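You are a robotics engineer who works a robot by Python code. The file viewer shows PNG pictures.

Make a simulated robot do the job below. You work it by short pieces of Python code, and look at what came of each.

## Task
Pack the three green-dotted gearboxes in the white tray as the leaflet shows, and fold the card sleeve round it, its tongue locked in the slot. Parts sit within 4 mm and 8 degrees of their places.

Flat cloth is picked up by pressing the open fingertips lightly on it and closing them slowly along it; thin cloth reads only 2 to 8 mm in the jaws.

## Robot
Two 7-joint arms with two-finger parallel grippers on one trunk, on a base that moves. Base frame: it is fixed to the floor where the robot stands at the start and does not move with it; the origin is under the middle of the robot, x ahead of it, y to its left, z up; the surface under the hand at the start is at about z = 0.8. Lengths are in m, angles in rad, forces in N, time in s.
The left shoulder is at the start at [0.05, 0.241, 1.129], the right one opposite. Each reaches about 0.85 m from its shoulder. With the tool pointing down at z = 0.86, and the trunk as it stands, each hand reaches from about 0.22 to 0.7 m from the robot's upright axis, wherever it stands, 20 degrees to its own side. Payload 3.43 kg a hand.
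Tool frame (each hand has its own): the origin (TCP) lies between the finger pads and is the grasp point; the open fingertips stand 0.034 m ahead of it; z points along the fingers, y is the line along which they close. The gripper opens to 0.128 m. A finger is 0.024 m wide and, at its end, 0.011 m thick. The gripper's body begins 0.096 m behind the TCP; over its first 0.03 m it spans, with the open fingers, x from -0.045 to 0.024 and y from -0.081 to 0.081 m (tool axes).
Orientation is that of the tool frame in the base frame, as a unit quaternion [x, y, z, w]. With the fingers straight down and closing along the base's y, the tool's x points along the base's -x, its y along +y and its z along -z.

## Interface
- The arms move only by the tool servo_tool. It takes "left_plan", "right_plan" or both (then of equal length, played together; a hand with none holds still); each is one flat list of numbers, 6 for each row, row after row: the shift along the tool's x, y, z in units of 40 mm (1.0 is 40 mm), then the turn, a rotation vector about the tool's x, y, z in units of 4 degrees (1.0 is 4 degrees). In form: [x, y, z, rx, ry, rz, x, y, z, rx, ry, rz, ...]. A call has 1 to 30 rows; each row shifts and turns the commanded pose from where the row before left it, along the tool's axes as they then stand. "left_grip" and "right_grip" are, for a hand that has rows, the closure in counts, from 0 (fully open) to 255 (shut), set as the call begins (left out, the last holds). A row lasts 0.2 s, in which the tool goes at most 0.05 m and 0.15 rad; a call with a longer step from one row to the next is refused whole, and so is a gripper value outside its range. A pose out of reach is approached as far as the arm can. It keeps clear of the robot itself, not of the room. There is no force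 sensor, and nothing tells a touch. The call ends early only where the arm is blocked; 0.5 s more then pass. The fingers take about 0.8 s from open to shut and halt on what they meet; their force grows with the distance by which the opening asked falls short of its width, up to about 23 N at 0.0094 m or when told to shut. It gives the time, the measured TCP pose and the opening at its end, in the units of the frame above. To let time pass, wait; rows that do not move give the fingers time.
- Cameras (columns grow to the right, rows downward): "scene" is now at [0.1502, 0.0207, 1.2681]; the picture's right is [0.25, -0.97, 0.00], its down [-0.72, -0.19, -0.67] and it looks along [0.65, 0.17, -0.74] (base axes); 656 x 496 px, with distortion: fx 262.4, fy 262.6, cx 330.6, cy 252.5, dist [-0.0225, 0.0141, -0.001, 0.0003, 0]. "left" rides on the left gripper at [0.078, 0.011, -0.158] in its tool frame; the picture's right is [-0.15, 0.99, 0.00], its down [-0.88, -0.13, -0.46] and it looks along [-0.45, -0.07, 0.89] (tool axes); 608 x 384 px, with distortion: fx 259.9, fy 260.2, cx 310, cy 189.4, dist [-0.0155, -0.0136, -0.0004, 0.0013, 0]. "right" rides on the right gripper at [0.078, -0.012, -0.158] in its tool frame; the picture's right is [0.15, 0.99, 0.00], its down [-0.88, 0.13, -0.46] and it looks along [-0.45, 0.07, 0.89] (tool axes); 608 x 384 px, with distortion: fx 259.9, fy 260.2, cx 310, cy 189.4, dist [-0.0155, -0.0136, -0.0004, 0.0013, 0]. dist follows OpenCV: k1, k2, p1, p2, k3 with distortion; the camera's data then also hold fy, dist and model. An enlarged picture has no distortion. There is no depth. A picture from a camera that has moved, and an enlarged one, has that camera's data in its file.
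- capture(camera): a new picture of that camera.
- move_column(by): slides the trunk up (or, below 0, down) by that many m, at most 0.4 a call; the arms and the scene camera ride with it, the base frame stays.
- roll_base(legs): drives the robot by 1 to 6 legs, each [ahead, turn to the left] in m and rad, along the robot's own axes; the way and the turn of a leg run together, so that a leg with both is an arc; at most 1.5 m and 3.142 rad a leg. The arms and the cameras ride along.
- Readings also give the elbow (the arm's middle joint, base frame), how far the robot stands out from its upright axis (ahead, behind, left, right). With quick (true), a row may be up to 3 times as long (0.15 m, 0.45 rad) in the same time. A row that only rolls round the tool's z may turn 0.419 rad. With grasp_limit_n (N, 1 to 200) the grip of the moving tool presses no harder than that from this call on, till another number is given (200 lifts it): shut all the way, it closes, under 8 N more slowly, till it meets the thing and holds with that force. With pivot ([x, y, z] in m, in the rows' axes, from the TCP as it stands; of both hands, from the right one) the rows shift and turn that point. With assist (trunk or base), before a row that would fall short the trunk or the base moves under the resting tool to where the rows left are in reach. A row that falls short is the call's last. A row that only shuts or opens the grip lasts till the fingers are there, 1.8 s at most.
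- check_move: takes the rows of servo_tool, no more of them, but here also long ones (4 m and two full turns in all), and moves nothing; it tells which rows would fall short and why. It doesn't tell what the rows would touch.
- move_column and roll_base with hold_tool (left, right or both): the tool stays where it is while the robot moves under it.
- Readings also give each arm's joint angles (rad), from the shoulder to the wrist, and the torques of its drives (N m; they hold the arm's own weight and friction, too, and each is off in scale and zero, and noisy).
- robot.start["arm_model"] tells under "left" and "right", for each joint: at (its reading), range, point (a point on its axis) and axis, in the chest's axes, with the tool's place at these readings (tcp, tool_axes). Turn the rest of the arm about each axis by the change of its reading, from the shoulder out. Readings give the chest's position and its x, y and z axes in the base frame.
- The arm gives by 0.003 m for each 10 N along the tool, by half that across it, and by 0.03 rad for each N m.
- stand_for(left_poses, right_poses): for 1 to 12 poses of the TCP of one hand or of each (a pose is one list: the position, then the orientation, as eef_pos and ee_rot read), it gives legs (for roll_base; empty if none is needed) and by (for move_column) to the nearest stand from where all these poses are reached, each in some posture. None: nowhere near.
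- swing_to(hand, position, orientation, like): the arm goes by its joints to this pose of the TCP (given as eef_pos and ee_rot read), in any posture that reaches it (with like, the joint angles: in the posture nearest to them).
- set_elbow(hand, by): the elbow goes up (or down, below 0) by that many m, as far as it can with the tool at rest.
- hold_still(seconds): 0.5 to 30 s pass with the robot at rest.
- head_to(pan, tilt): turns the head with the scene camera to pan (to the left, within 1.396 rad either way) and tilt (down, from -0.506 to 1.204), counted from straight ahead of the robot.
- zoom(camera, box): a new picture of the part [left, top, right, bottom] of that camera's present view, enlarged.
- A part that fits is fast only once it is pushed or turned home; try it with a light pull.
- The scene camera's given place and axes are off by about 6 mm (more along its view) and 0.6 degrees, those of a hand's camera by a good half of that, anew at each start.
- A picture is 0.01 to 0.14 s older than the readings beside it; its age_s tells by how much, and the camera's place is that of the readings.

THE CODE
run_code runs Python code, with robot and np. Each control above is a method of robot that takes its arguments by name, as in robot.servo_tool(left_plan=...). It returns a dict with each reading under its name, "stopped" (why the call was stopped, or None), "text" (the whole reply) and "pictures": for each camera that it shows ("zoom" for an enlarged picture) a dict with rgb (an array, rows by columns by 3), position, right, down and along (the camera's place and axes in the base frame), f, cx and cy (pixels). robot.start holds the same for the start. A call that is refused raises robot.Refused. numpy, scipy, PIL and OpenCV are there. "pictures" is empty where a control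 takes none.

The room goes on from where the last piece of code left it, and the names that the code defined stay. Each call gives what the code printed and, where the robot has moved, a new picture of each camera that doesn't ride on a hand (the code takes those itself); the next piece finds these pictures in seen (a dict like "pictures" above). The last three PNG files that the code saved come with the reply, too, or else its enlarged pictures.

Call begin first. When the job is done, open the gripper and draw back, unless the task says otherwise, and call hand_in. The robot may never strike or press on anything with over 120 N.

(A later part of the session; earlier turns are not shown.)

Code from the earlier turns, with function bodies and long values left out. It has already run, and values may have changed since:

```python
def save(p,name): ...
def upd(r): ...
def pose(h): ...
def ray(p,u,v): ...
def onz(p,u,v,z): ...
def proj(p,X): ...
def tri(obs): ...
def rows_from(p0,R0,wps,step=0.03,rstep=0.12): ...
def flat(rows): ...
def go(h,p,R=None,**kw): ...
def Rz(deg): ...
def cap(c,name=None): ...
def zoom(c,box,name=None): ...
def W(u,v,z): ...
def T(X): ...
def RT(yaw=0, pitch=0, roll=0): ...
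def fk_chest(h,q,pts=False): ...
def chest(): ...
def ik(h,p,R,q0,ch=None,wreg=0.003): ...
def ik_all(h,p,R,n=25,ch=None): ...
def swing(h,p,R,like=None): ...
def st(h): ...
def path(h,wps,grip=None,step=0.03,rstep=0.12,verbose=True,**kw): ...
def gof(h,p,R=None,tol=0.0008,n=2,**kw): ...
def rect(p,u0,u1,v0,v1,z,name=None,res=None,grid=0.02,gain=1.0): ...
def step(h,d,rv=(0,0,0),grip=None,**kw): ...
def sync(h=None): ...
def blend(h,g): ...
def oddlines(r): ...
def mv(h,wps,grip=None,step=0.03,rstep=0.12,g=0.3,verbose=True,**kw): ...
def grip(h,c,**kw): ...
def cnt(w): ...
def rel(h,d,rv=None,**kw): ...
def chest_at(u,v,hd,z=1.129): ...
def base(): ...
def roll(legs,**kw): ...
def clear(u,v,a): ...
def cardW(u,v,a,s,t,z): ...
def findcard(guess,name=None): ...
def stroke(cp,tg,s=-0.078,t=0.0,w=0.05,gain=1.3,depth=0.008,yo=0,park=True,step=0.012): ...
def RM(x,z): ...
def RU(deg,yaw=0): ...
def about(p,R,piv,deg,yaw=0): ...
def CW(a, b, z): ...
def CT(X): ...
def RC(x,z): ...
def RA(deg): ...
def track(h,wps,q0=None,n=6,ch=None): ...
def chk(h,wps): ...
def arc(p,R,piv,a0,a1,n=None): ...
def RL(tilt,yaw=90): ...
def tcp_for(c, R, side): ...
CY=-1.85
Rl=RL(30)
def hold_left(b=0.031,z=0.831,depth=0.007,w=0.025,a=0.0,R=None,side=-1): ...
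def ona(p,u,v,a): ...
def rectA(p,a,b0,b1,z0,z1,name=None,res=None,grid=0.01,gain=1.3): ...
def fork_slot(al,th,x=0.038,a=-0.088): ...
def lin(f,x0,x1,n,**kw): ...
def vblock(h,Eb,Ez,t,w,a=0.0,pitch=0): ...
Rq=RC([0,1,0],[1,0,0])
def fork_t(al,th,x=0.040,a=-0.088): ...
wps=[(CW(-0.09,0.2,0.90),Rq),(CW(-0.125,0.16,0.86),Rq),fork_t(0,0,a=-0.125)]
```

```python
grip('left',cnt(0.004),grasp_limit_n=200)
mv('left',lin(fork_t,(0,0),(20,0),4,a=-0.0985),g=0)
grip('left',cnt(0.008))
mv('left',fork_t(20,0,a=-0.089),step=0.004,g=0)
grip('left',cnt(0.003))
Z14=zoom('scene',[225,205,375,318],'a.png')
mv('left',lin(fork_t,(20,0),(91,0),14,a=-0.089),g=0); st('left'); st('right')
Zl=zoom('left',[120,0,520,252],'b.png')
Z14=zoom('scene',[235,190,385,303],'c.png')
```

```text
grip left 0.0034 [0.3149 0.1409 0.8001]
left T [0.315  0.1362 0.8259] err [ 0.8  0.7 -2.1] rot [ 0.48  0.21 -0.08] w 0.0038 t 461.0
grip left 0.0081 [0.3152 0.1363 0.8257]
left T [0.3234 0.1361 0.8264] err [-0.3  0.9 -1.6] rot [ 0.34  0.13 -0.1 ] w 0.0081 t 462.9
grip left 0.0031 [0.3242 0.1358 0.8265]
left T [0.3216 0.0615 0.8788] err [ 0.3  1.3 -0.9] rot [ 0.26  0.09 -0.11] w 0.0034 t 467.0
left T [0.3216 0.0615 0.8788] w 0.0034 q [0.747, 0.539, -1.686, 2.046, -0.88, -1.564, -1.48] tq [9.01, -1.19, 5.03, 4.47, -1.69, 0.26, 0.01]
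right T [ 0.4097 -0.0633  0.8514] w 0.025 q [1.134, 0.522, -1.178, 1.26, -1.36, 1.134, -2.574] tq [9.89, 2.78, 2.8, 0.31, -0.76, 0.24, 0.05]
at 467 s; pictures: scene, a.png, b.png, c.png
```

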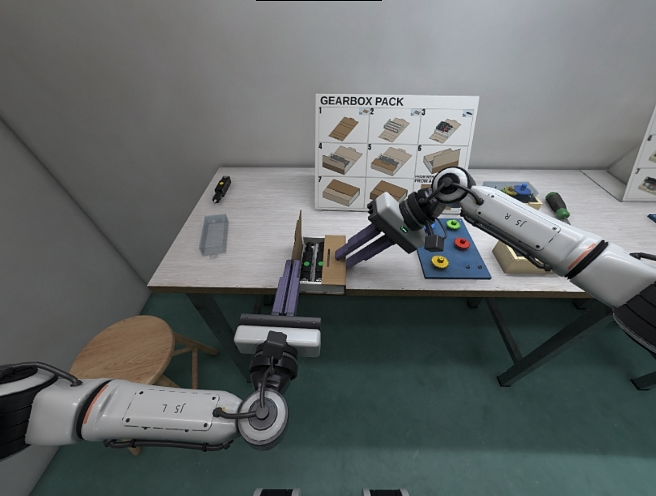

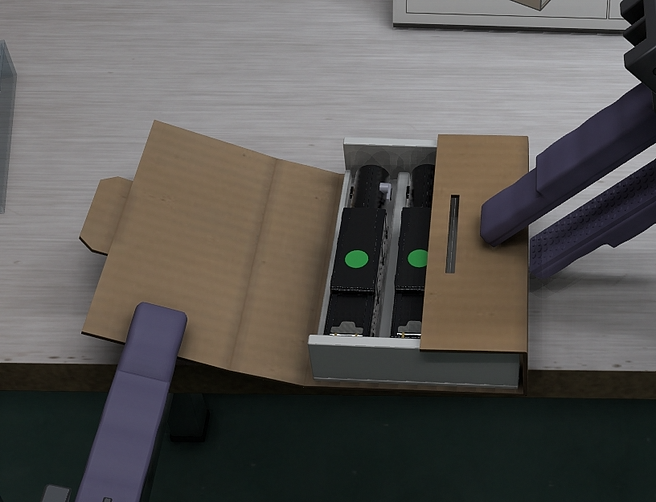

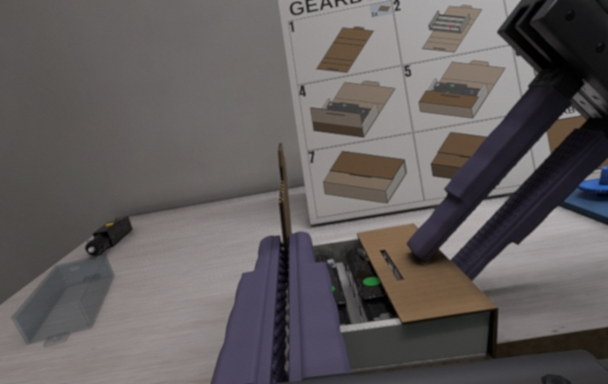

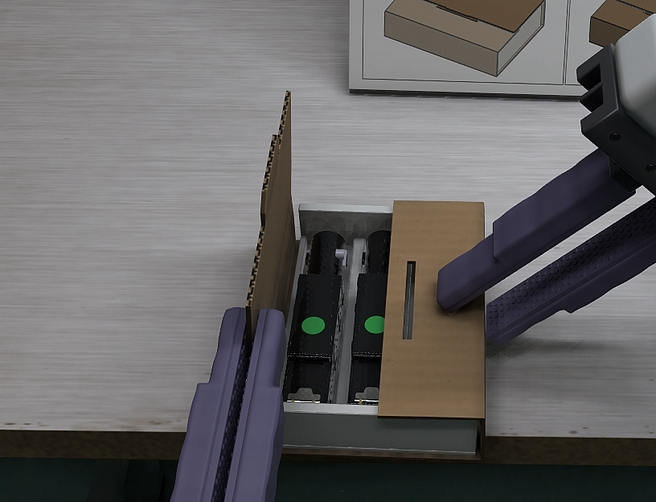

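```python
mv('left',lin(fork_t,(91,0),(66,0),5,a=-0.089),g=0)
grip('left',cnt(0.009))
mv('left',fork_t(66,0,a=-0.062),step=0.005,g=0)
grip('left',255); st('left')
mv('right',vblock('right',-0.0535,0.822,43,0.023),g=0,step=0.003)
mv('right',vblock('right',-0.060,0.822,43,0.04),g=0,step=0.003); grip('right',cnt(0.04))
mv('right',vblock('right',-0.072,0.822,43,0.07),g=0,step=0.003); grip('right',cnt(0.07))
mv('right',vblock('right',-0.09,0.825,43,0.07),g=0.3,step=0.004,grip=cnt(0.09))
mv('right',vblock('right',-0.12,0.88,35,0.07),g=0.3)
mv('right',vblock('right',0.0,0.96,30,0.0),grip=255,g=0.4); st('right')
Zl=zoom('left',[160,0,460,190],'b.png')
Z14=zoom('scene',[235,190,385,303],'c.png')
```

```text
left T [0.3234 0.0924 0.8716] err [ 1.1 -1.  -1.3] rot [ 0.19 -0.07 -0.3 ] w 0.0032 t 468.3
grip left 0.0086 [0.3238 0.0925 0.872 ]
left T [0.3501 0.0914 0.8727] err [ 0.8 -1.2 -0.2] rot [ 0.28 -0.04 -0.07] w 0.0086 t 470.9
grip left 0.0019 [0.3515 0.0924 0.8712]
left T [0.3515 0.0924 0.8712] w 0.0019 q [0.71, 0.632, -1.585, 2.007, -0.883, -1.414, -1.002] tq [9.23, -0.45, 4.67, 5.04, -1.67, 0.06, 0.07]
right T [ 0.4105 -0.0644  0.8526] err [ 4.2 -0.4 -2.1] rot [-0.24 -0.01 -0.28] w 0.0236 t 472.9
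right T [ 0.4089 -0.0654  0.8593] err [ 2.7 -1.  -1.2] rot [-0.36 -0.03 -0.17] w 0.0236 t 473.6
grip right 0.0408 [ 0.4085 -0.0649  0.8608]
right T [ 0.4079 -0.0659  0.8697] err [ 1.6 -0.5 -1. ] rot [ 0.02 -0.   -0.13] w 0.0411 t 476.3
grip right 0.0695 [ 0.407  -0.0646  0.8699]
right T [ 0.4054 -0.0824  0.8747] err [-0.3  0.9  1. ] rot [ 0.02 -0.   -0.13] w 0.0898 t 478.4
right T [ 0.4076 -0.1065  0.9289] err [2.6 0.  1. ] rot [-0.4  -0.1  -0.44] w 0.0898 t 479.3
right T [ 0.4095 -0.0133  0.9894] err [ 1.6 -0.5 -0. ] rot [ 0.21  0.2  -0.09] w 0.0001 t 480.6
right T [ 0.4095 -0.0133  0.9894] w 0.0001 q [1.497, 0.321, -1.227, 1.204, -1.429, 1.429, -2.229] tq [15.77, 1.5, 6.74, 0.28, 0.32, -0.66, -0.03]
at 481 s; pictures: scene, b.png, c.png
```

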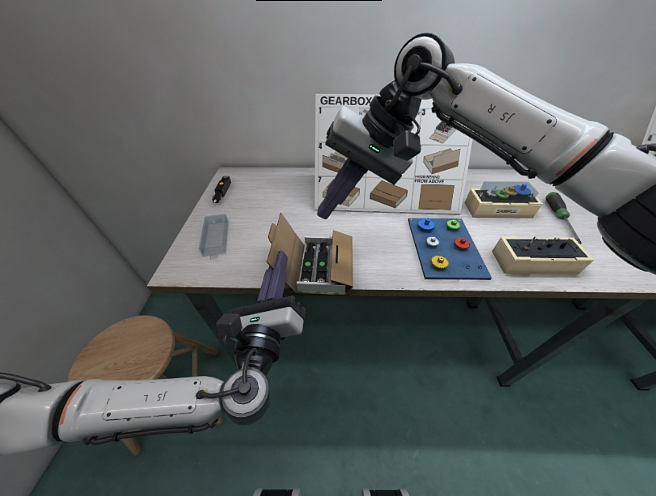

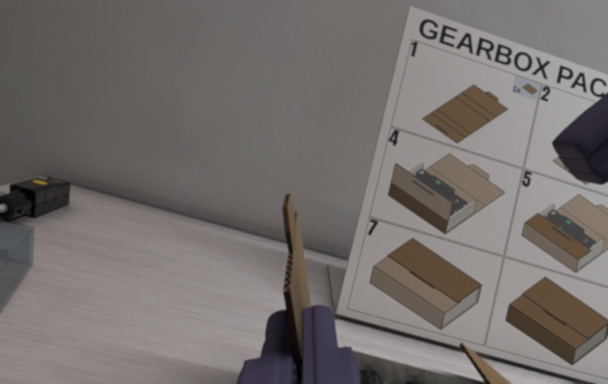

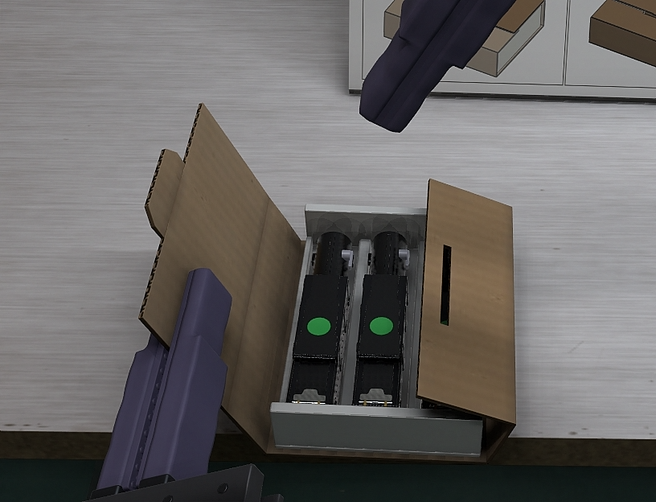

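```python
for uv,a in [((163,238),-0.026),((183,163),0.026),((140,318),-0.075),((200,103),0.075),((270,452),-0.075),((487,460),-0.075)]: print(ona(Z14,*uv,a))
cr=np.array([0.100,0.9035]); e_=np.array([0.866,0.5]); n_=np.array([-0.5,0.866])
def wipe(se,sn,t=30): 
    c=cr+se*e_+sn*n_; return vblock('right',c[0],c[1],t,0.0)
wps=[wipe(0.033,0.042),wipe(0.033,0.003)]
track('right',wps); chk('right',wps)
mv('right',wps[0],g=0.4); mv('right',wps[1],step=0.01,g=0.3); st('right')
Zl=zoom('left',[220,40,400,154],'b.png')
rectA(Zl,0.0,0.05,0.15,0.88,0.95,'a.png',gain=1.6)
Z14=zoom('scene',[225,180,335,263],'c.png')
```

```text
[-0.026   0.0987  0.9046]
[0.026  0.0988 0.9062]
[-0.075   0.0993  0.9033]
[0.075  0.0989 0.906 ]
[-0.075   0.0513  0.8063]
[-0.075  -0.0563  0.8059]
  e 0.000 m 0.41 [ 1.54  0.01 -1.27  0.93 -1.47  1.37 -2.2 ] elbow [ 0.36 -0.22 -0.  ]
  e 0.000 m 0.35 [ 1.49 -0.05 -1.29  0.87 -1.5   1.31 -2.23] elbow [ 0.36 -0.21 -0.02]
3 every row is in reach
right T [0.4128 0.0949 0.9858] err [ 1.4  0.2 -0. ] rot [ 0.18  0.09 -0.12] w 0.0001 t 482.0
right T [0.4137 0.1151 0.9516] err [ 1.6  0.9 -0.4] rot [ 0.29  0.07 -0.12] w 0.0001 t 483.2
right T [0.4137 0.1151 0.9516] w 0.0001 q [1.491, -0.054, -1.292, 0.86, -1.499, 1.309, -2.232] tq [16.0, 1.05, 4.64, 0.56, 0.24, -0.68, 0.0]
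at 483 s; pictures: scene, b.png, a.png, c.png
```

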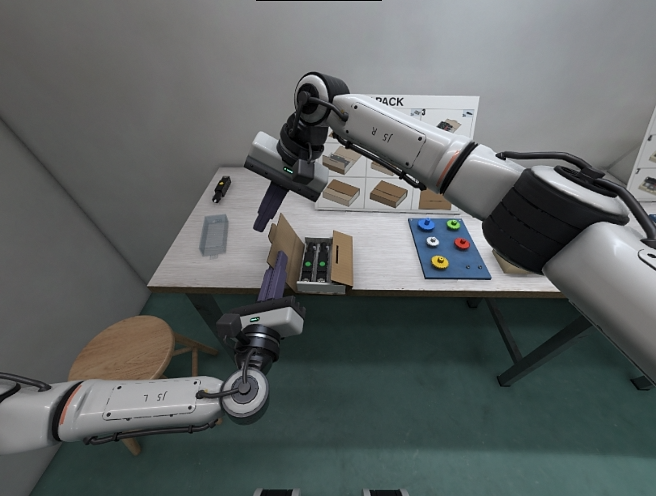

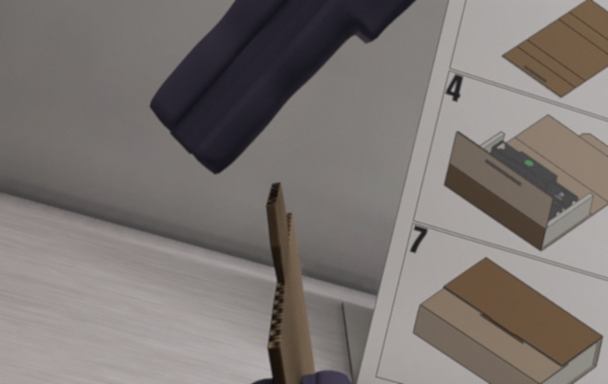

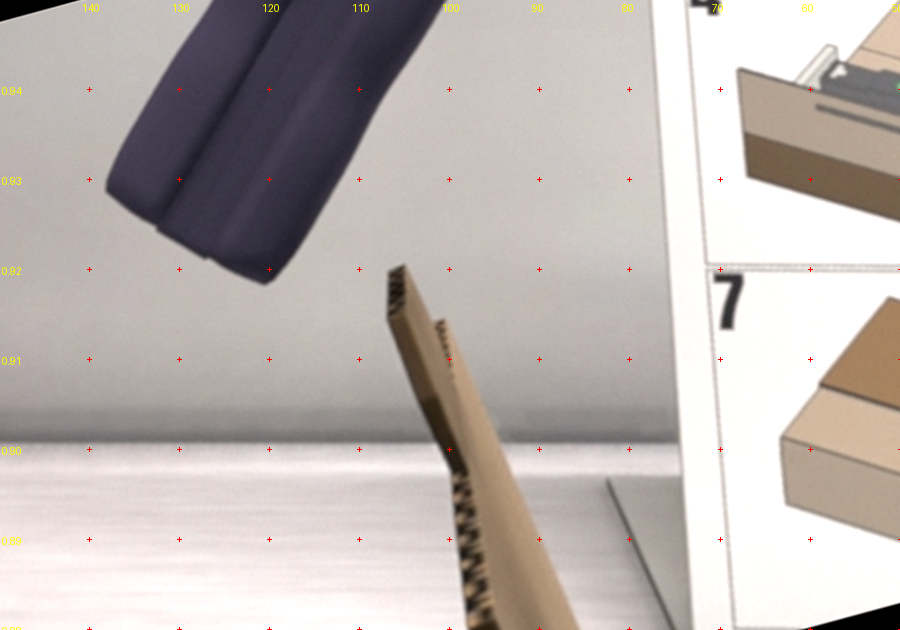

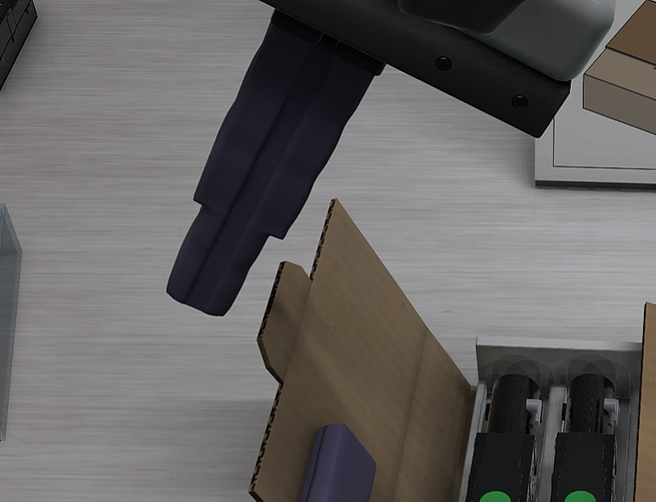

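```python
mv('right',wipe(0.026,0.001),step=0.003,g=0)
mv('right',wipe(0.012,0.0035),step=0.002,g=0); st('right')
Zl=zoom('left',[220,50,400,164]); rectA(Zl,0.0,0.05,0.15,0.875,0.945,'a.png',gain=1.6)
mv('right',wipe(-0.004,0.003),step=0.002,g=0); st('right')
Zl=zoom('left',[220,60,400,174]); rectA(Zl,0.0,0.05,0.15,0.875,0.945,'b.png',gain=1.6)
Z14=zoom('scene',[235,190,385,303],'c.png')
```

```text
right T [0.4113 0.1096 0.9468] err [-0.6  0.5 -0. ] rot [-0.32 -0.02 -0.17] w 0.0001 t 484.0
right T [0.4083 0.0991 0.9448] err [-3.2  3.3  2.8] rot [ 0.29  0.04 -0.01] w 0.0001 t 485.8
right T [0.4083 0.0991 0.9448] w 0.0001 q [1.47, 0.014, -1.297, 0.953, -1.503, 1.304, -2.211] tq [13.46, 4.0, 3.32, -1.42, -0.83, 0.53, -0.16]
right T [0.4098 0.083  0.9363] err [-1.2  0.8  2.8] rot [ 0.26 -0.07 -0.04] w 0.0001 t 488.2
right T [0.4098 0.083  0.9363] w 0.0001 q [1.445, 0.066, -1.302, 1.009, -1.508, 1.292, -2.215] tq [13.97, 3.16, 3.63, -0.67, -0.51, 0.47, -0.06]
at 488 s; pictures: scene, a.png, b.png, c.png
```

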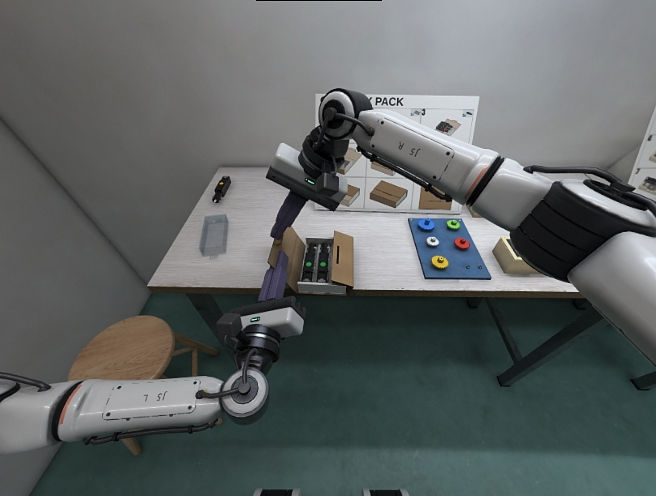

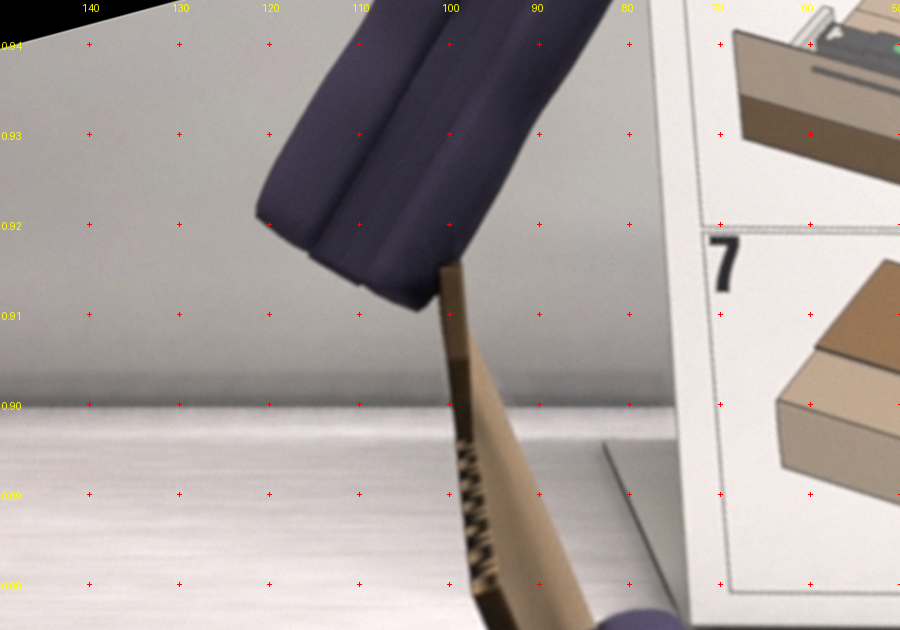

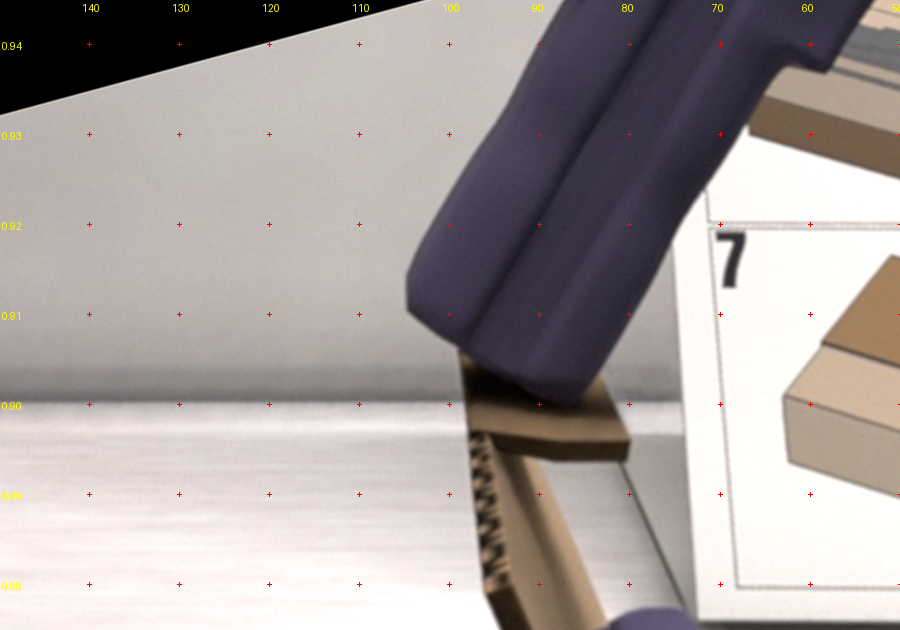

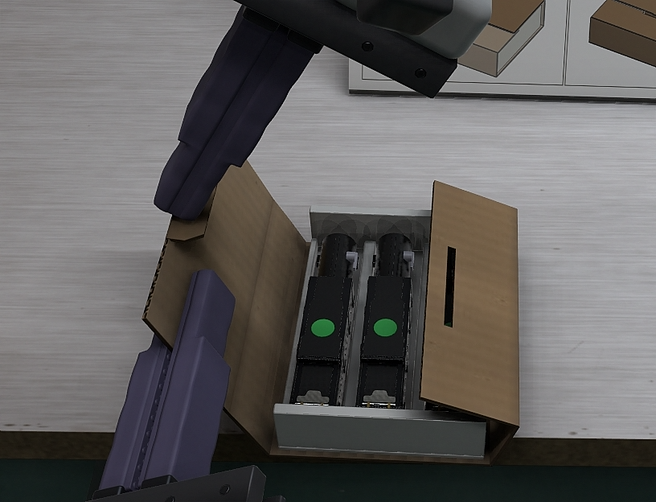

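```python
mv('right',wipe(-0.007,-0.0015),step=0.001,g=0); st('right')
Zl=zoom('left',[220,60,400,174]); rectA(Zl,-0.026,0.05,0.15,0.875,0.945,'a.png',gain=1.6)
mv('right',wipe(-0.004,0.03),step=0.004,g=0); st('right')
Zl=zoom('left',[220,60,400,174]); rectA(Zl,-0.026,0.05,0.15,0.875,0.945,'b.png',gain=1.6)
```

```text
right T [0.4105 0.0827 0.9321] err [-0.5  0.9  4. ] rot [ 0.26 -0.07 -0.04] w 0.0001 t 489.4
right T [0.4105 0.0827 0.9321] w 0.0001 q [1.443, 0.061, -1.304, 0.998, -1.508, 1.29, -2.22] tq [13.26, 2.97, 2.88, -0.69, -0.66, 0.22, 0.03]
right T [0.4099 0.0682 0.9567] err [-0.6 -0.5 -0.2] rot [-0.2   0.03 -0.04] w 0.0001 t 491.5
right T [0.4099 0.0682 0.9567] w 0.0001 q [1.48, 0.103, -1.286, 1.045, -1.489, 1.335, -2.197] tq [16.46, 1.34, 6.21, 0.1, 0.36, -0.52, -0.08]
at 492 s; pictures: scene, a.png, b.png
```

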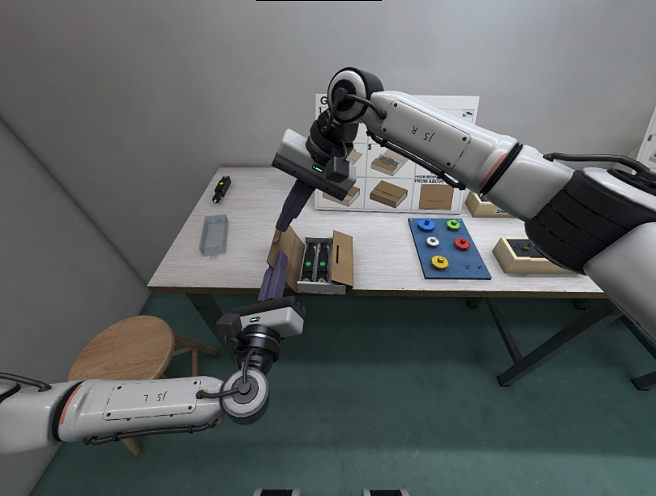

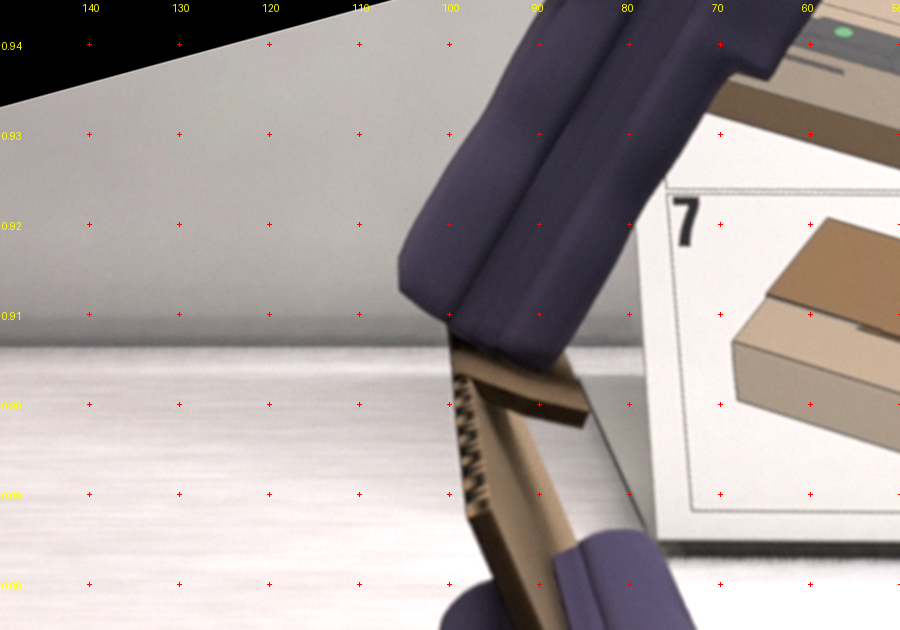

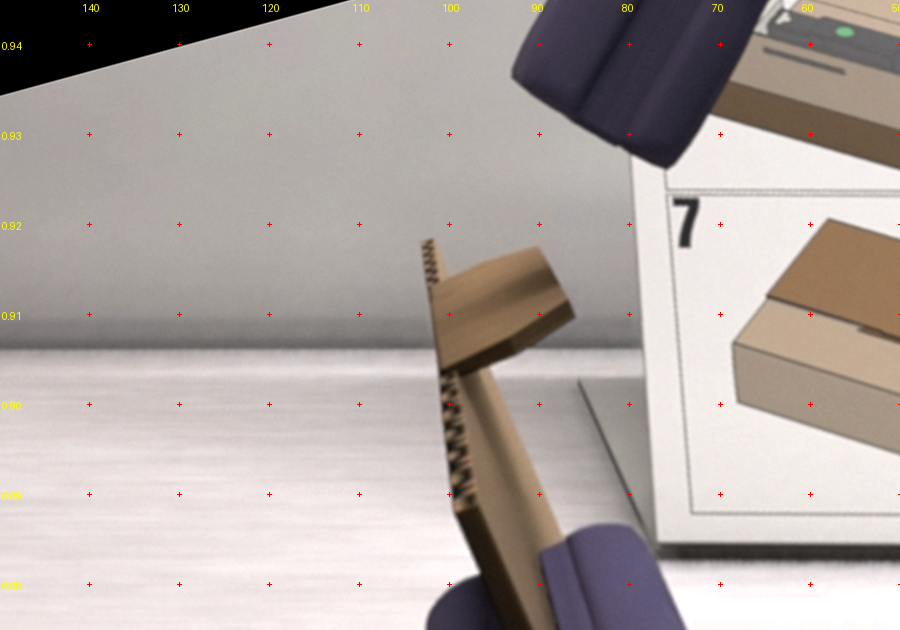

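```python
grip('left',cnt(0.008))
mv('left',fork_t(60,0,a=-0.062),step=0.003,g=0)
mv('left',fork_t(60,0,a=-0.089),step=0.005,g=0.2)
mv('right',(CW(-0.005,-0.015,0.945),RA(10)*RT(CY,15)),grip=0,g=0.4); st('right')
Zr=zoom('right',[150,40,490,255],'b.png')
rect(Zr,0.31,0.51,-0.09,0.11,0.833,'a.png',grid=0.01,gain=1.3)
Z14=zoom('scene',[260,215,380,305])
rect(Z14,0.31,0.51,-0.09,0.11,0.833,'c.png',grid=0.01,gain=1.3)
```

```text
grip left 0.0076 [0.3498 0.0919 0.872 ]
left T [0.3501 0.1004 0.8689] err [ 0.5  0.5 -0.3] rot [ 0.3  -0.24 -0.09] w 0.0074 t 493.8
left T [0.3221 0.1003 0.8681] err [-0.4 -0.5 -1.1] rot [ 0.41 -0.2  -0.2 ] w 0.0074 t 495.5
right T [ 0.4018 -0.01    0.9484] err [-1.2  0.7  3.4] rot [-0.15 -0.51  0.07] w 0.1278 t 496.7
right T [ 0.4018 -0.01    0.9484] w 0.1278 q [1.597, 0.246, -1.478, 1.417, -1.754, 1.421, -1.902] tq [15.82, 0.8, 6.91, -1.07, -0.14, -0.38, 0.01]
at 497 s; pictures: scene, b.png, a.png, c.png
```

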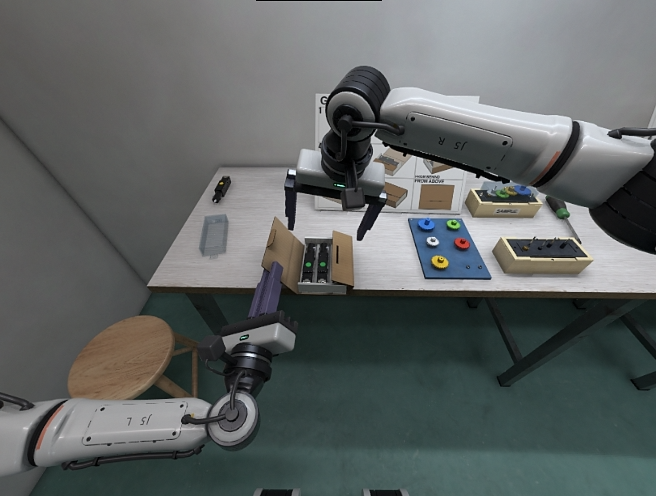

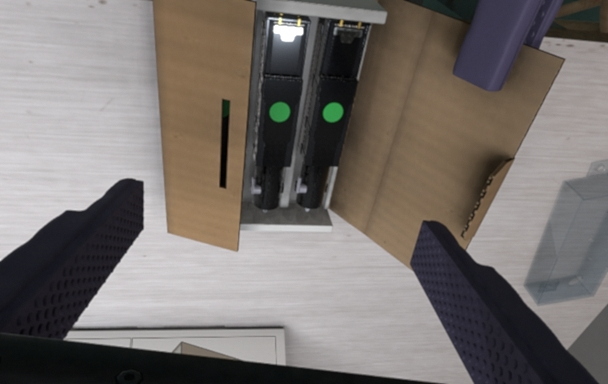

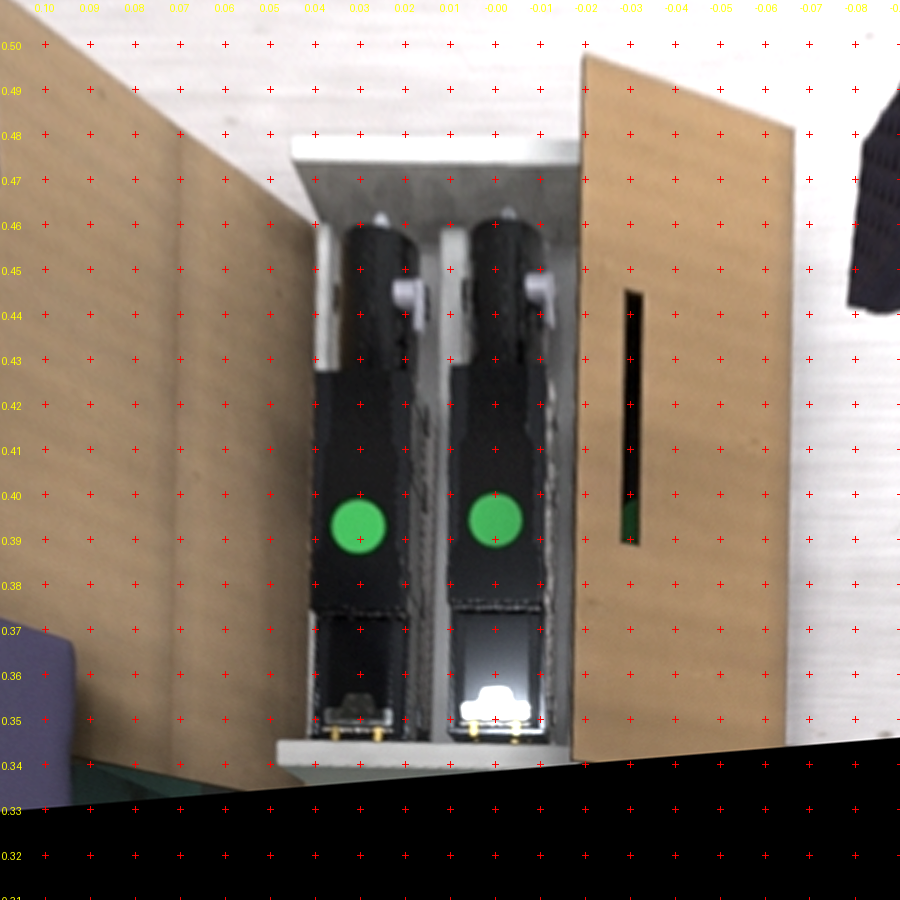

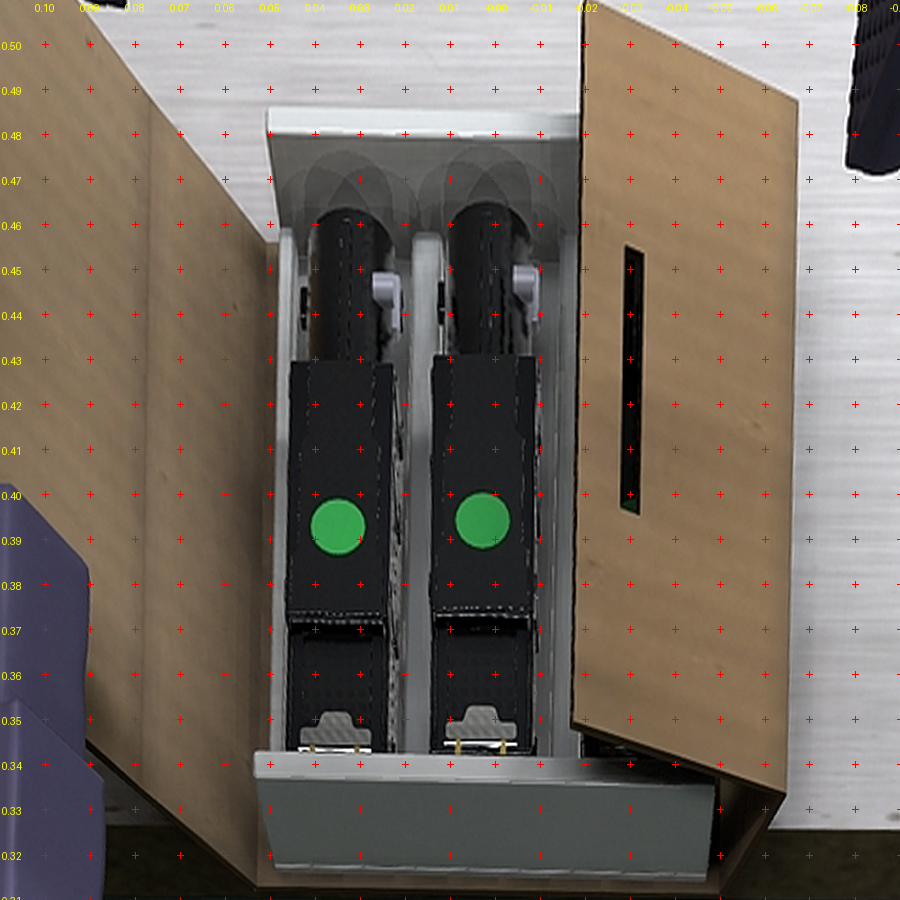

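```python
_z0=zoom; _c0=cap
def zoom(c,box,name=None):
    p=_z0(c,box,name)
    if c=='right': p=dict(p); p['position']=np.array(p['position'])-0.010*np.array(p['along'])
    return p
CY=-1.2; C0=np.array([0.4085,0.0012])
Rp=RC([0,-1,0],[1,0,0]); Rq=RC([0,1,0],[1,0,0])
mv('left',fork_t(58,0,a=-0.055),step=0.005,g=0.1)
mv('left',lin(fork_t,(58,0),(38,0),4,a=-0.055),g=0)
grip('left',255); st('left')
mv('right',vblock('right',-0.12,0.88,43,0.07),grip=cnt(0.07),g=0.4)
mv('right',vblock('right',-0.082,0.819,43,0.07),step=0.012,g=0.4)
Z14=zoom('scene',[235,205,410,337],'a.png')
mv('right',vblock('right',-0.0535,0.822,43,0.07),g=0,step=0.004); st('right'); st('left')
Z14=zoom('scene',[235,205,410,337],'c.png')
```

```text
left T [0.3553 0.0983 0.8672] err [-0.2 -0.1 -0.6] rot [ 0.03 -0.02 -0.26] w 0.0074 t 498.4
left T [0.3554 0.1186 0.8495] err [-0.5 -0.1 -0. ] rot [0.16 0.2  0.09] w 0.0077 t 499.7
grip left 0.0015 [0.3558 0.1181 0.8491]
left T [0.3558 0.1181 0.8491] w 0.0015 q [0.621, 0.686, -1.513, 1.96, -0.949, -1.326, -0.454] tq [8.22, 2.17, 4.34, 3.8, -1.12, -0.28, 0.03]
right T [ 0.4037 -0.1152  0.9297] err [-2.4  1.2  1. ] rot [ 0.1  -0.02 -0.13] w 0.0695 t 502.1
right T [ 0.4041 -0.0786  0.8672] err [-2.7 -0.3 -0.5] rot [-0.17 -0.07 -0.18] w 0.0695 t 504.1
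right T [ 0.4103 -0.0507  0.8705] err [ 2.8 -0.8 -0.2] rot [-0.34  0.16  0.28] w 0.07 t 506.0
right T [ 0.4103 -0.0507  0.8705] w 0.07 q [1.203, 0.497, -1.225, 1.257, -1.333, 1.15, -2.539] tq [16.35, 0.27, 6.82, 1.65, 0.91, -0.94, 0.07]
left T [0.356  0.1189 0.8496] w 0.0015 q [0.621, 0.684, -1.513, 1.96, -0.949, -1.332, -0.456] tq [7.57, 0.51, 3.85, 4.31, -0.98, 0.31, 0.04]
at 506 s; pictures: scene, a.png, c.png
```

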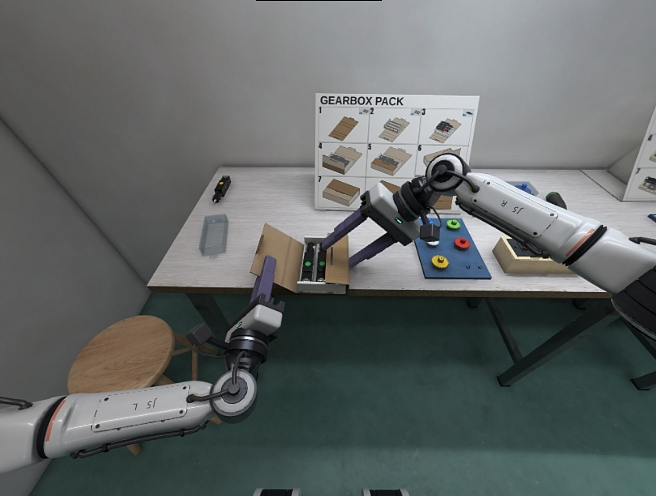

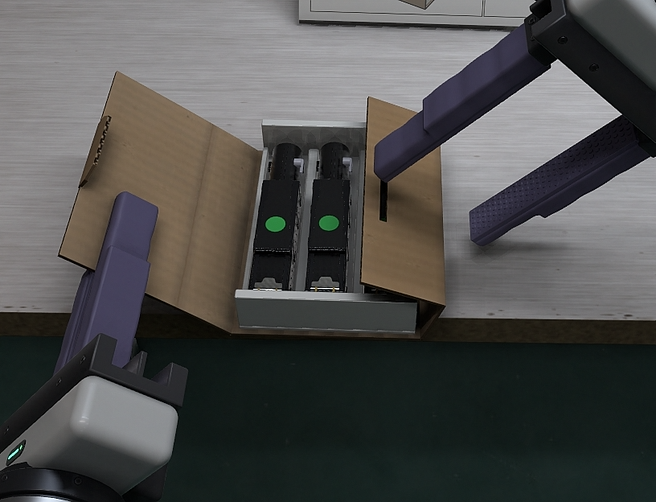

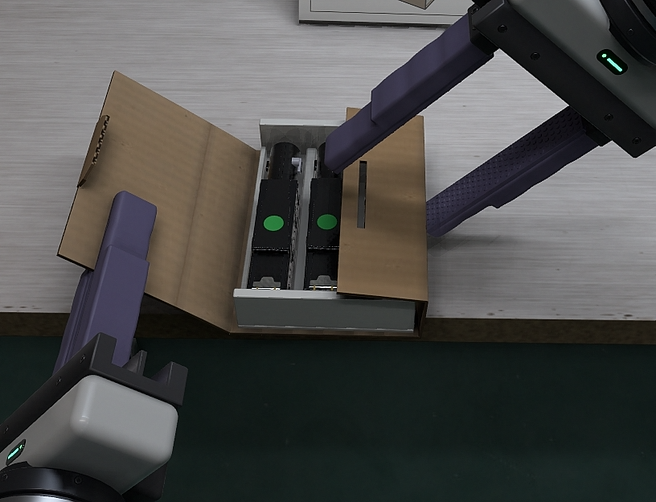

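```python
for w in [0.06,0.05,0.042,0.035,0.028,0.023]:
    mv('right',vblock('right',-0.0525,0.8225,43,w),g=0,verbose=False); r=grip('right',cnt(w))
    if r['right_grip_width']>w+0.004: break
st('right')
mv('right',vblock('right',-0.052,0.810,43,0.023),g=0,step=0.003); st('right')
Zr=zoom('right',[150,40,490,255],'b.png')
Z14=zoom('scene',[235,205,410,337],'c.png')
```

```text
grip right 0.0612 [ 0.4092 -0.0519  0.8674]
grip right 0.0504 [ 0.4093 -0.0575  0.8653]
grip right 0.0428 [ 0.4088 -0.0591  0.862 ]
grip right 0.0361 [ 0.4085 -0.0629  0.8599]
grip right 0.0286 [ 0.4099 -0.065   0.8584]
grip right 0.0237 [ 0.411  -0.0671  0.8543]
right T [ 0.411  -0.0671  0.8543] w 0.0237 q [1.169, 0.527, -1.218, 1.25, -1.326, 1.145, -2.588] tq [15.82, -0.07, 6.88, 1.54, 1.03, -0.81, -0.02]
right T [ 0.4101 -0.0664  0.8519] err [ 3.  -0.8  9.2] rot [ 0.92 -0.36  0.29] w 0.0246 t 515.8
right T [ 0.4101 -0.0664  0.8519] w 0.0246 q [1.152, 0.529, -1.208, 1.243, -1.316, 1.131, -2.615] tq [9.0, 0.57, 1.6, -0.16, -0.81, 0.13, -0.07]
at 516 s; pictures: scene, b.png, c.png
```

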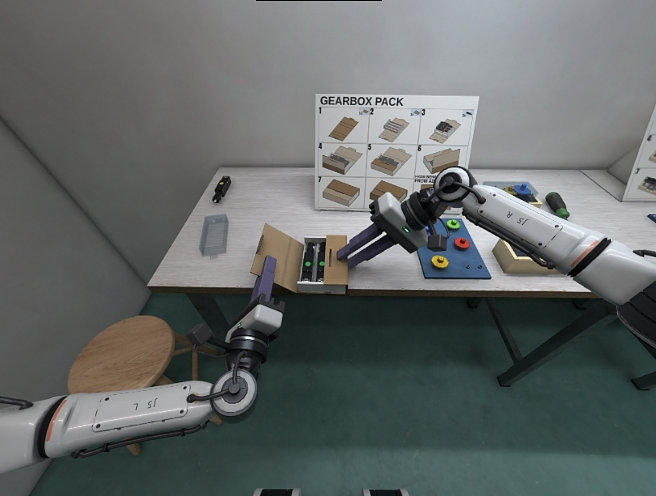

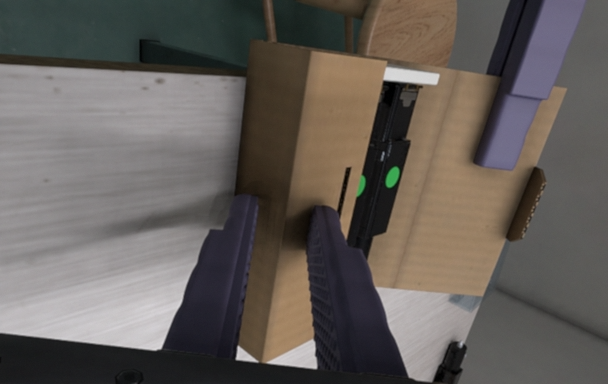

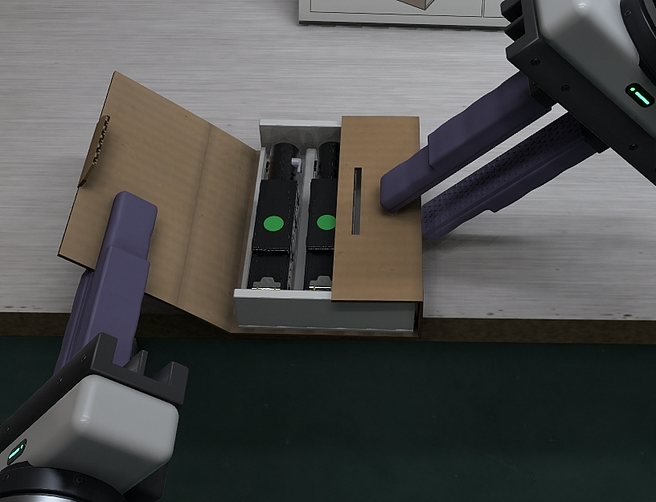

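```python
grip('left',cnt(0.008))
mv('left',fork_t(48,0,a=-0.055),step=0.004,g=0)
mv('left',fork_t(50,0,a=-0.089,x=0.042),step=0.005,g=0.2)
grip('left',255)
kw=dict(a=-0.089,x=0.042)
track('left',[fork_t(25,60,**kw),fork_t(2,122,**kw),fork_t(88,60,**kw)])
mv('left',lin(fork_t,(50,0),(25,60),10,**kw),g=0); st('left')
Z14=zoom('scene',[235,195,385,308],'a.png')
mv('left',lin(fork_t,(25,60),(3,98),8,**kw),g=0)
mv('left',lin(fork_t,(3,98),(1,122),6,**kw),g=0); st('left'); st('right')
Zl=zoom('left',[120,30,520,282],'b.png')
Z14=zoom('scene',[235,195,385,308],'c.png')
```

```text
grip left 0.0077 [0.3567 0.1186 0.8518]
left T [0.3573 0.1095 0.8611] err [1.5 0.2 1.6] rot [ 0.03  0.06 -0.1 ] w 0.0074 t 518.4
left T [0.3228 0.1101 0.8639] err [1.1 0.8 1. ] rot [ 0.02 -0.15  0.09] w 0.0074 t 520.1
grip left 0.0015 [0.3221 0.11   0.863 ]
  e 0.000 m 0.45 [ 0.71  0.64 -1.69  2.04 -0.93 -1.51 -1.29] elbow [ 0.22  0.41 -0.2 ]
  e 0.000 m 0.41 [ 0.79  0.53 -1.82  1.94 -0.89 -1.6  -1.9 ] elbow [ 0.24  0.38 -0.2 ]
  e 0.000 m 0.30 [ 0.87  0.37 -1.85  1.93 -0.79 -1.71 -2.38] elbow [ 0.27  0.34 -0.19]
left T [0.3221 0.0969 0.8623] err [0.6 0.8 3. ] rot [-0.5  -0.27  0.19] w 0.0015 t 523.6
left T [0.3221 0.0969 0.8623] w 0.0015 q [0.707, 0.639, -1.676, 2.049, -0.93, -1.513, -1.293] tq [5.63, 0.72, 2.11, 3.09, 0.19, 0.23, -0.19]
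left T [0.3218 0.0898 0.8471] err [0.5 1.9 2.7] rot [ 0.25 -0.34  0.48] w 0.0015 t 525.5
left T [0.3223 0.0746 0.8387] err [1.4 1.4 1.6] rot [ 0.55 -0.42  0.47] w 0.0015 t 527.2
left T [0.3223 0.0746 0.8387] w 0.0015 q [0.777, 0.532, -1.805, 1.939, -0.901, -1.599, -1.894] tq [6.69, -2.32, 2.22, 4.1, -0.16, 1.36, 0.17]
right T [ 0.4111 -0.0664  0.8528] w 0.025 q [1.152, 0.524, -1.208, 1.237, -1.314, 1.133, -2.618] tq [9.14, 1.45, 1.86, -0.24, -0.79, 0.36, -0.01]
at 527 s; pictures: scene, a.png, b.png, c.png
```

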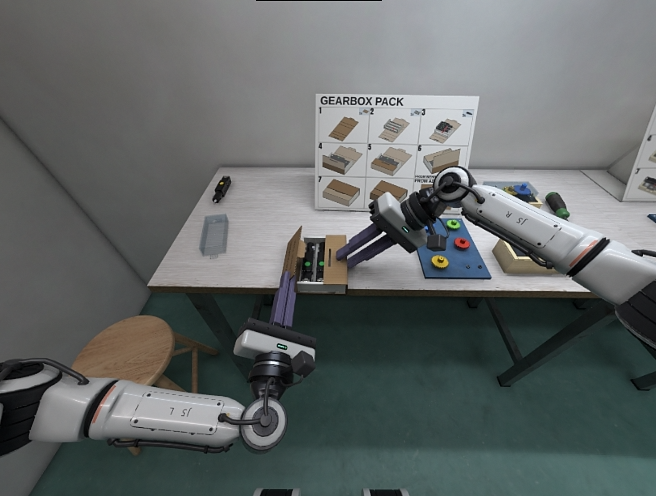

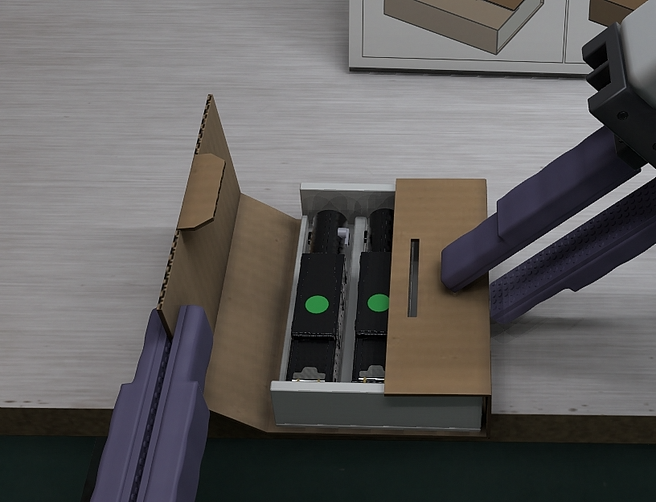

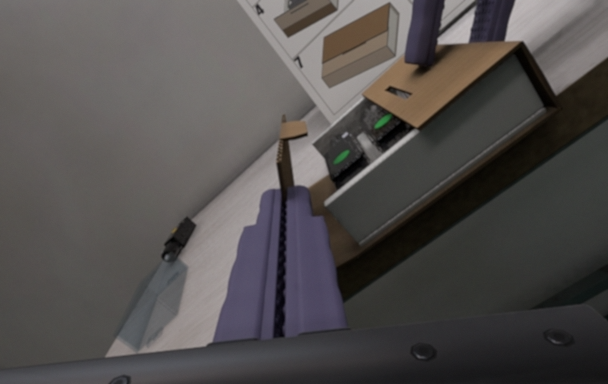

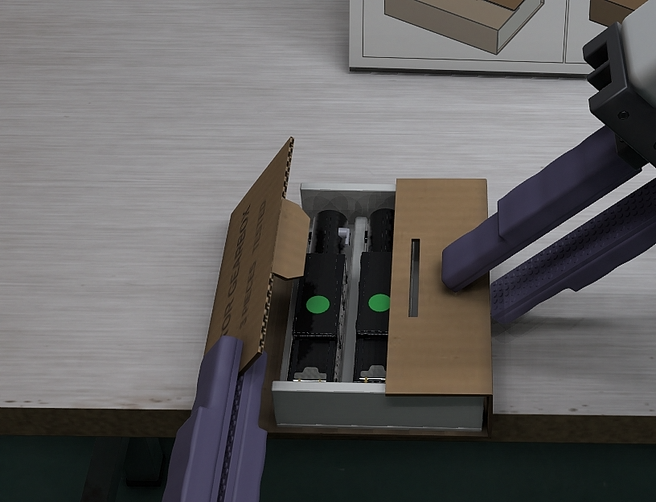

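```python
mv('left',lin(fork_t,(1,122),(30,90),6,**kw),g=0)
mv('left',lin(fork_t,(30,90),(60,82),6,**kw),g=0)
mv('left',lin(fork_t,(60,82),(90,70),7,**kw),g=0); st('left'); st('right')
Zl=zoom('left',[200,40,460,204],'b.png')
rectA(Zl,-0.026,-0.07,0.07,0.81,0.89,'a.png',gain=1.5)
Z14=zoom('scene',[270,215,380,298],'c.png')
```

```text
left T [0.3219 0.0707 0.8563] err [ 1.   0.8 -0.5] rot [ 0.58 -0.18  0.12] w 0.0015 t 528.7
left T [0.3199 0.0443 0.8597] err [-0.4  0.6 -0.7] rot [ 0.42 -0.24  0.31] w 0.0015 t 530.3
left T [0.3202 0.0197 0.8534] err [ 0.3  1.6 -0.7] rot [0.29 0.22 0.58] w 0.0015 t 532.1
left T [0.3202 0.0197 0.8534] w 0.0015 q [0.881, 0.339, -1.883, 1.887, -0.771, -1.73, -2.56] tq [10.04, -3.76, 4.49, 5.06, -1.93, 0.46, -0.01]
right T [ 0.4111 -0.0666  0.8528] w 0.025 q [1.152, 0.524, -1.208, 1.237, -1.311, 1.134, -2.621] tq [8.9, 2.33, 1.45, -0.54, -0.99, 0.03, 0.09]
at 532 s; pictures: scene, b.png, a.png, c.png
```

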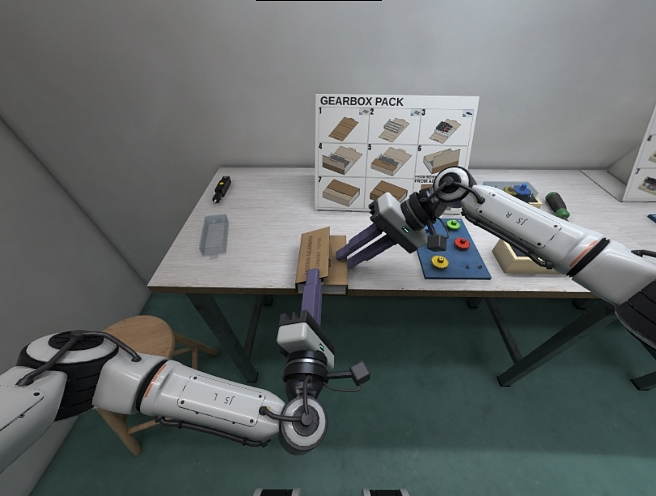

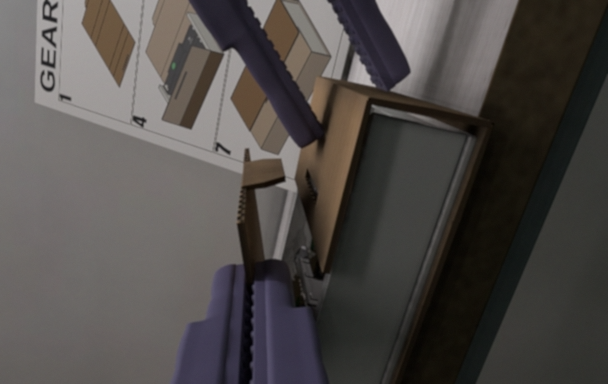

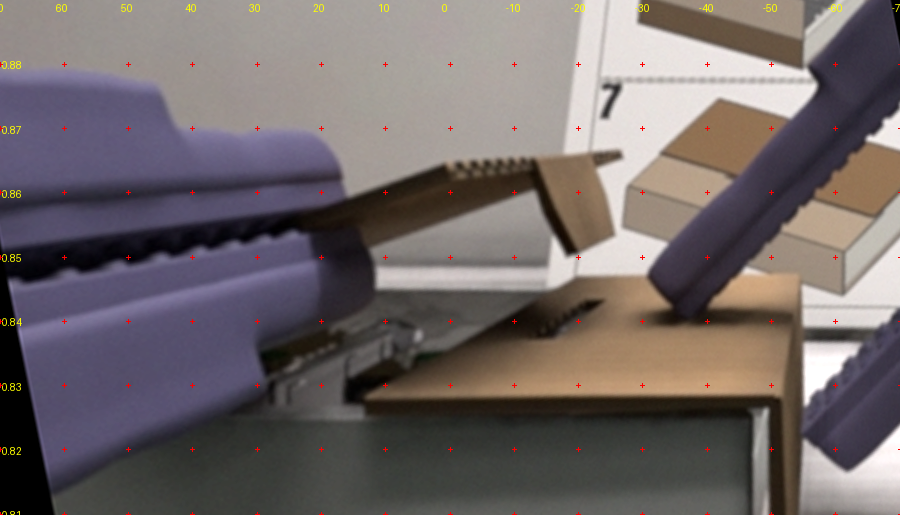

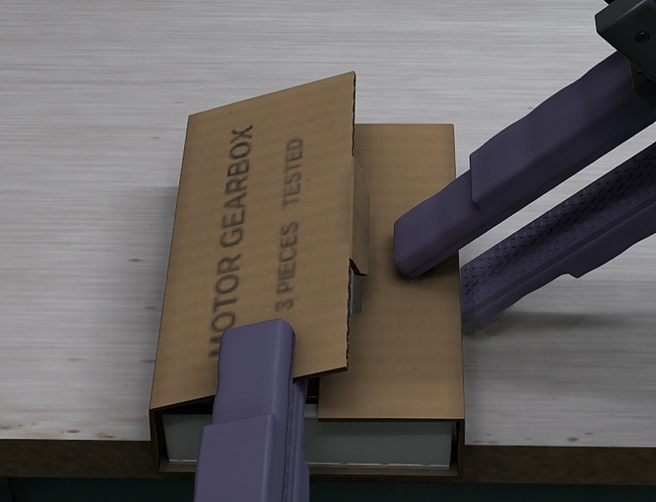

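```python
mv('left',lin(fork_t,(90,70),(60,76),6,**kw),g=0)
grip('left',cnt(0.012))
rel('left',(-0.035,0,0),step=0.008)
Rv2=RA(90)*Rq
mv('left',(CW(-0.13,0.02,0.80),Rv2),grip=0,g=0.3)
Zl=zoom('left',[170,30,450,207],'b.png')
rectA(Zl,-0.075,-0.08,0.11,0.78,0.90,'a.png')
mv('left',[(CW(-0.128,0.16,0.86),Rq),(CW(-0.09,0.22,0.92),Rq),(CW(-0.04,0.25,0.97),Rq)],grip=cnt(0.07)); st('left')
print([(float(o[0]),o[1]) for o in ik_all('left',*vblock('left',0.057,0.825,30,0.04),12)[:5]])
```

```text
left T [0.3206 0.046  0.8646] err [ 0.2 -0.6  0.9] rot [0.21 0.09 0.2 ] w 0.0015 t 533.7
grip left 0.0127 [0.3199 0.0459 0.8642]
left T [0.2847 0.0452 0.8636] err [-0.7 -1.4 -0.1] rot [ 0.24  0.01 -0.28] w 0.0126 t 536.0
left T [0.2772 0.0226 0.7983] err [-1.7 -1.4 -1.7] rot [-0.03 -0.16  0.15] w 0.1281 t 537.9
left T [0.3768 0.2532 0.9717] err [3.1 1.2 1.7] rot [ 0.16 -0.09 -0.4 ] w 0.07 t 542.5
left T [0.3768 0.2532 0.9717] w 0.07 q [0.754, 1.216, -1.307, 2.269, -0.661, -1.047, 0.237] tq [6.83, 5.14, 5.25, 2.8, -1.13, -0.33, 0.05]
[(0.57, array([ 1.15,  0.43, -1.04,  1.23,  1.52, -1.44,  0.63])), (0.48, array([ 1.33,  0.5 , -1.37,  1.23, -1.38,  1.26, -2.53])), (0.27, array([ 1.73,  0.44, -2.09,  1.23, -0.76,  0.93, -2.73])), (0.25, array([ 0.92,  0.2 , -0.49,  1.23,  1.05, -1.76,  0.53])), (0.08, array([ 0.85, -0.01, -0.16,  1.23,  0.69, -1.93,  0.38]))]
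at 542 s; pictures: scene, b.png, a.png
```

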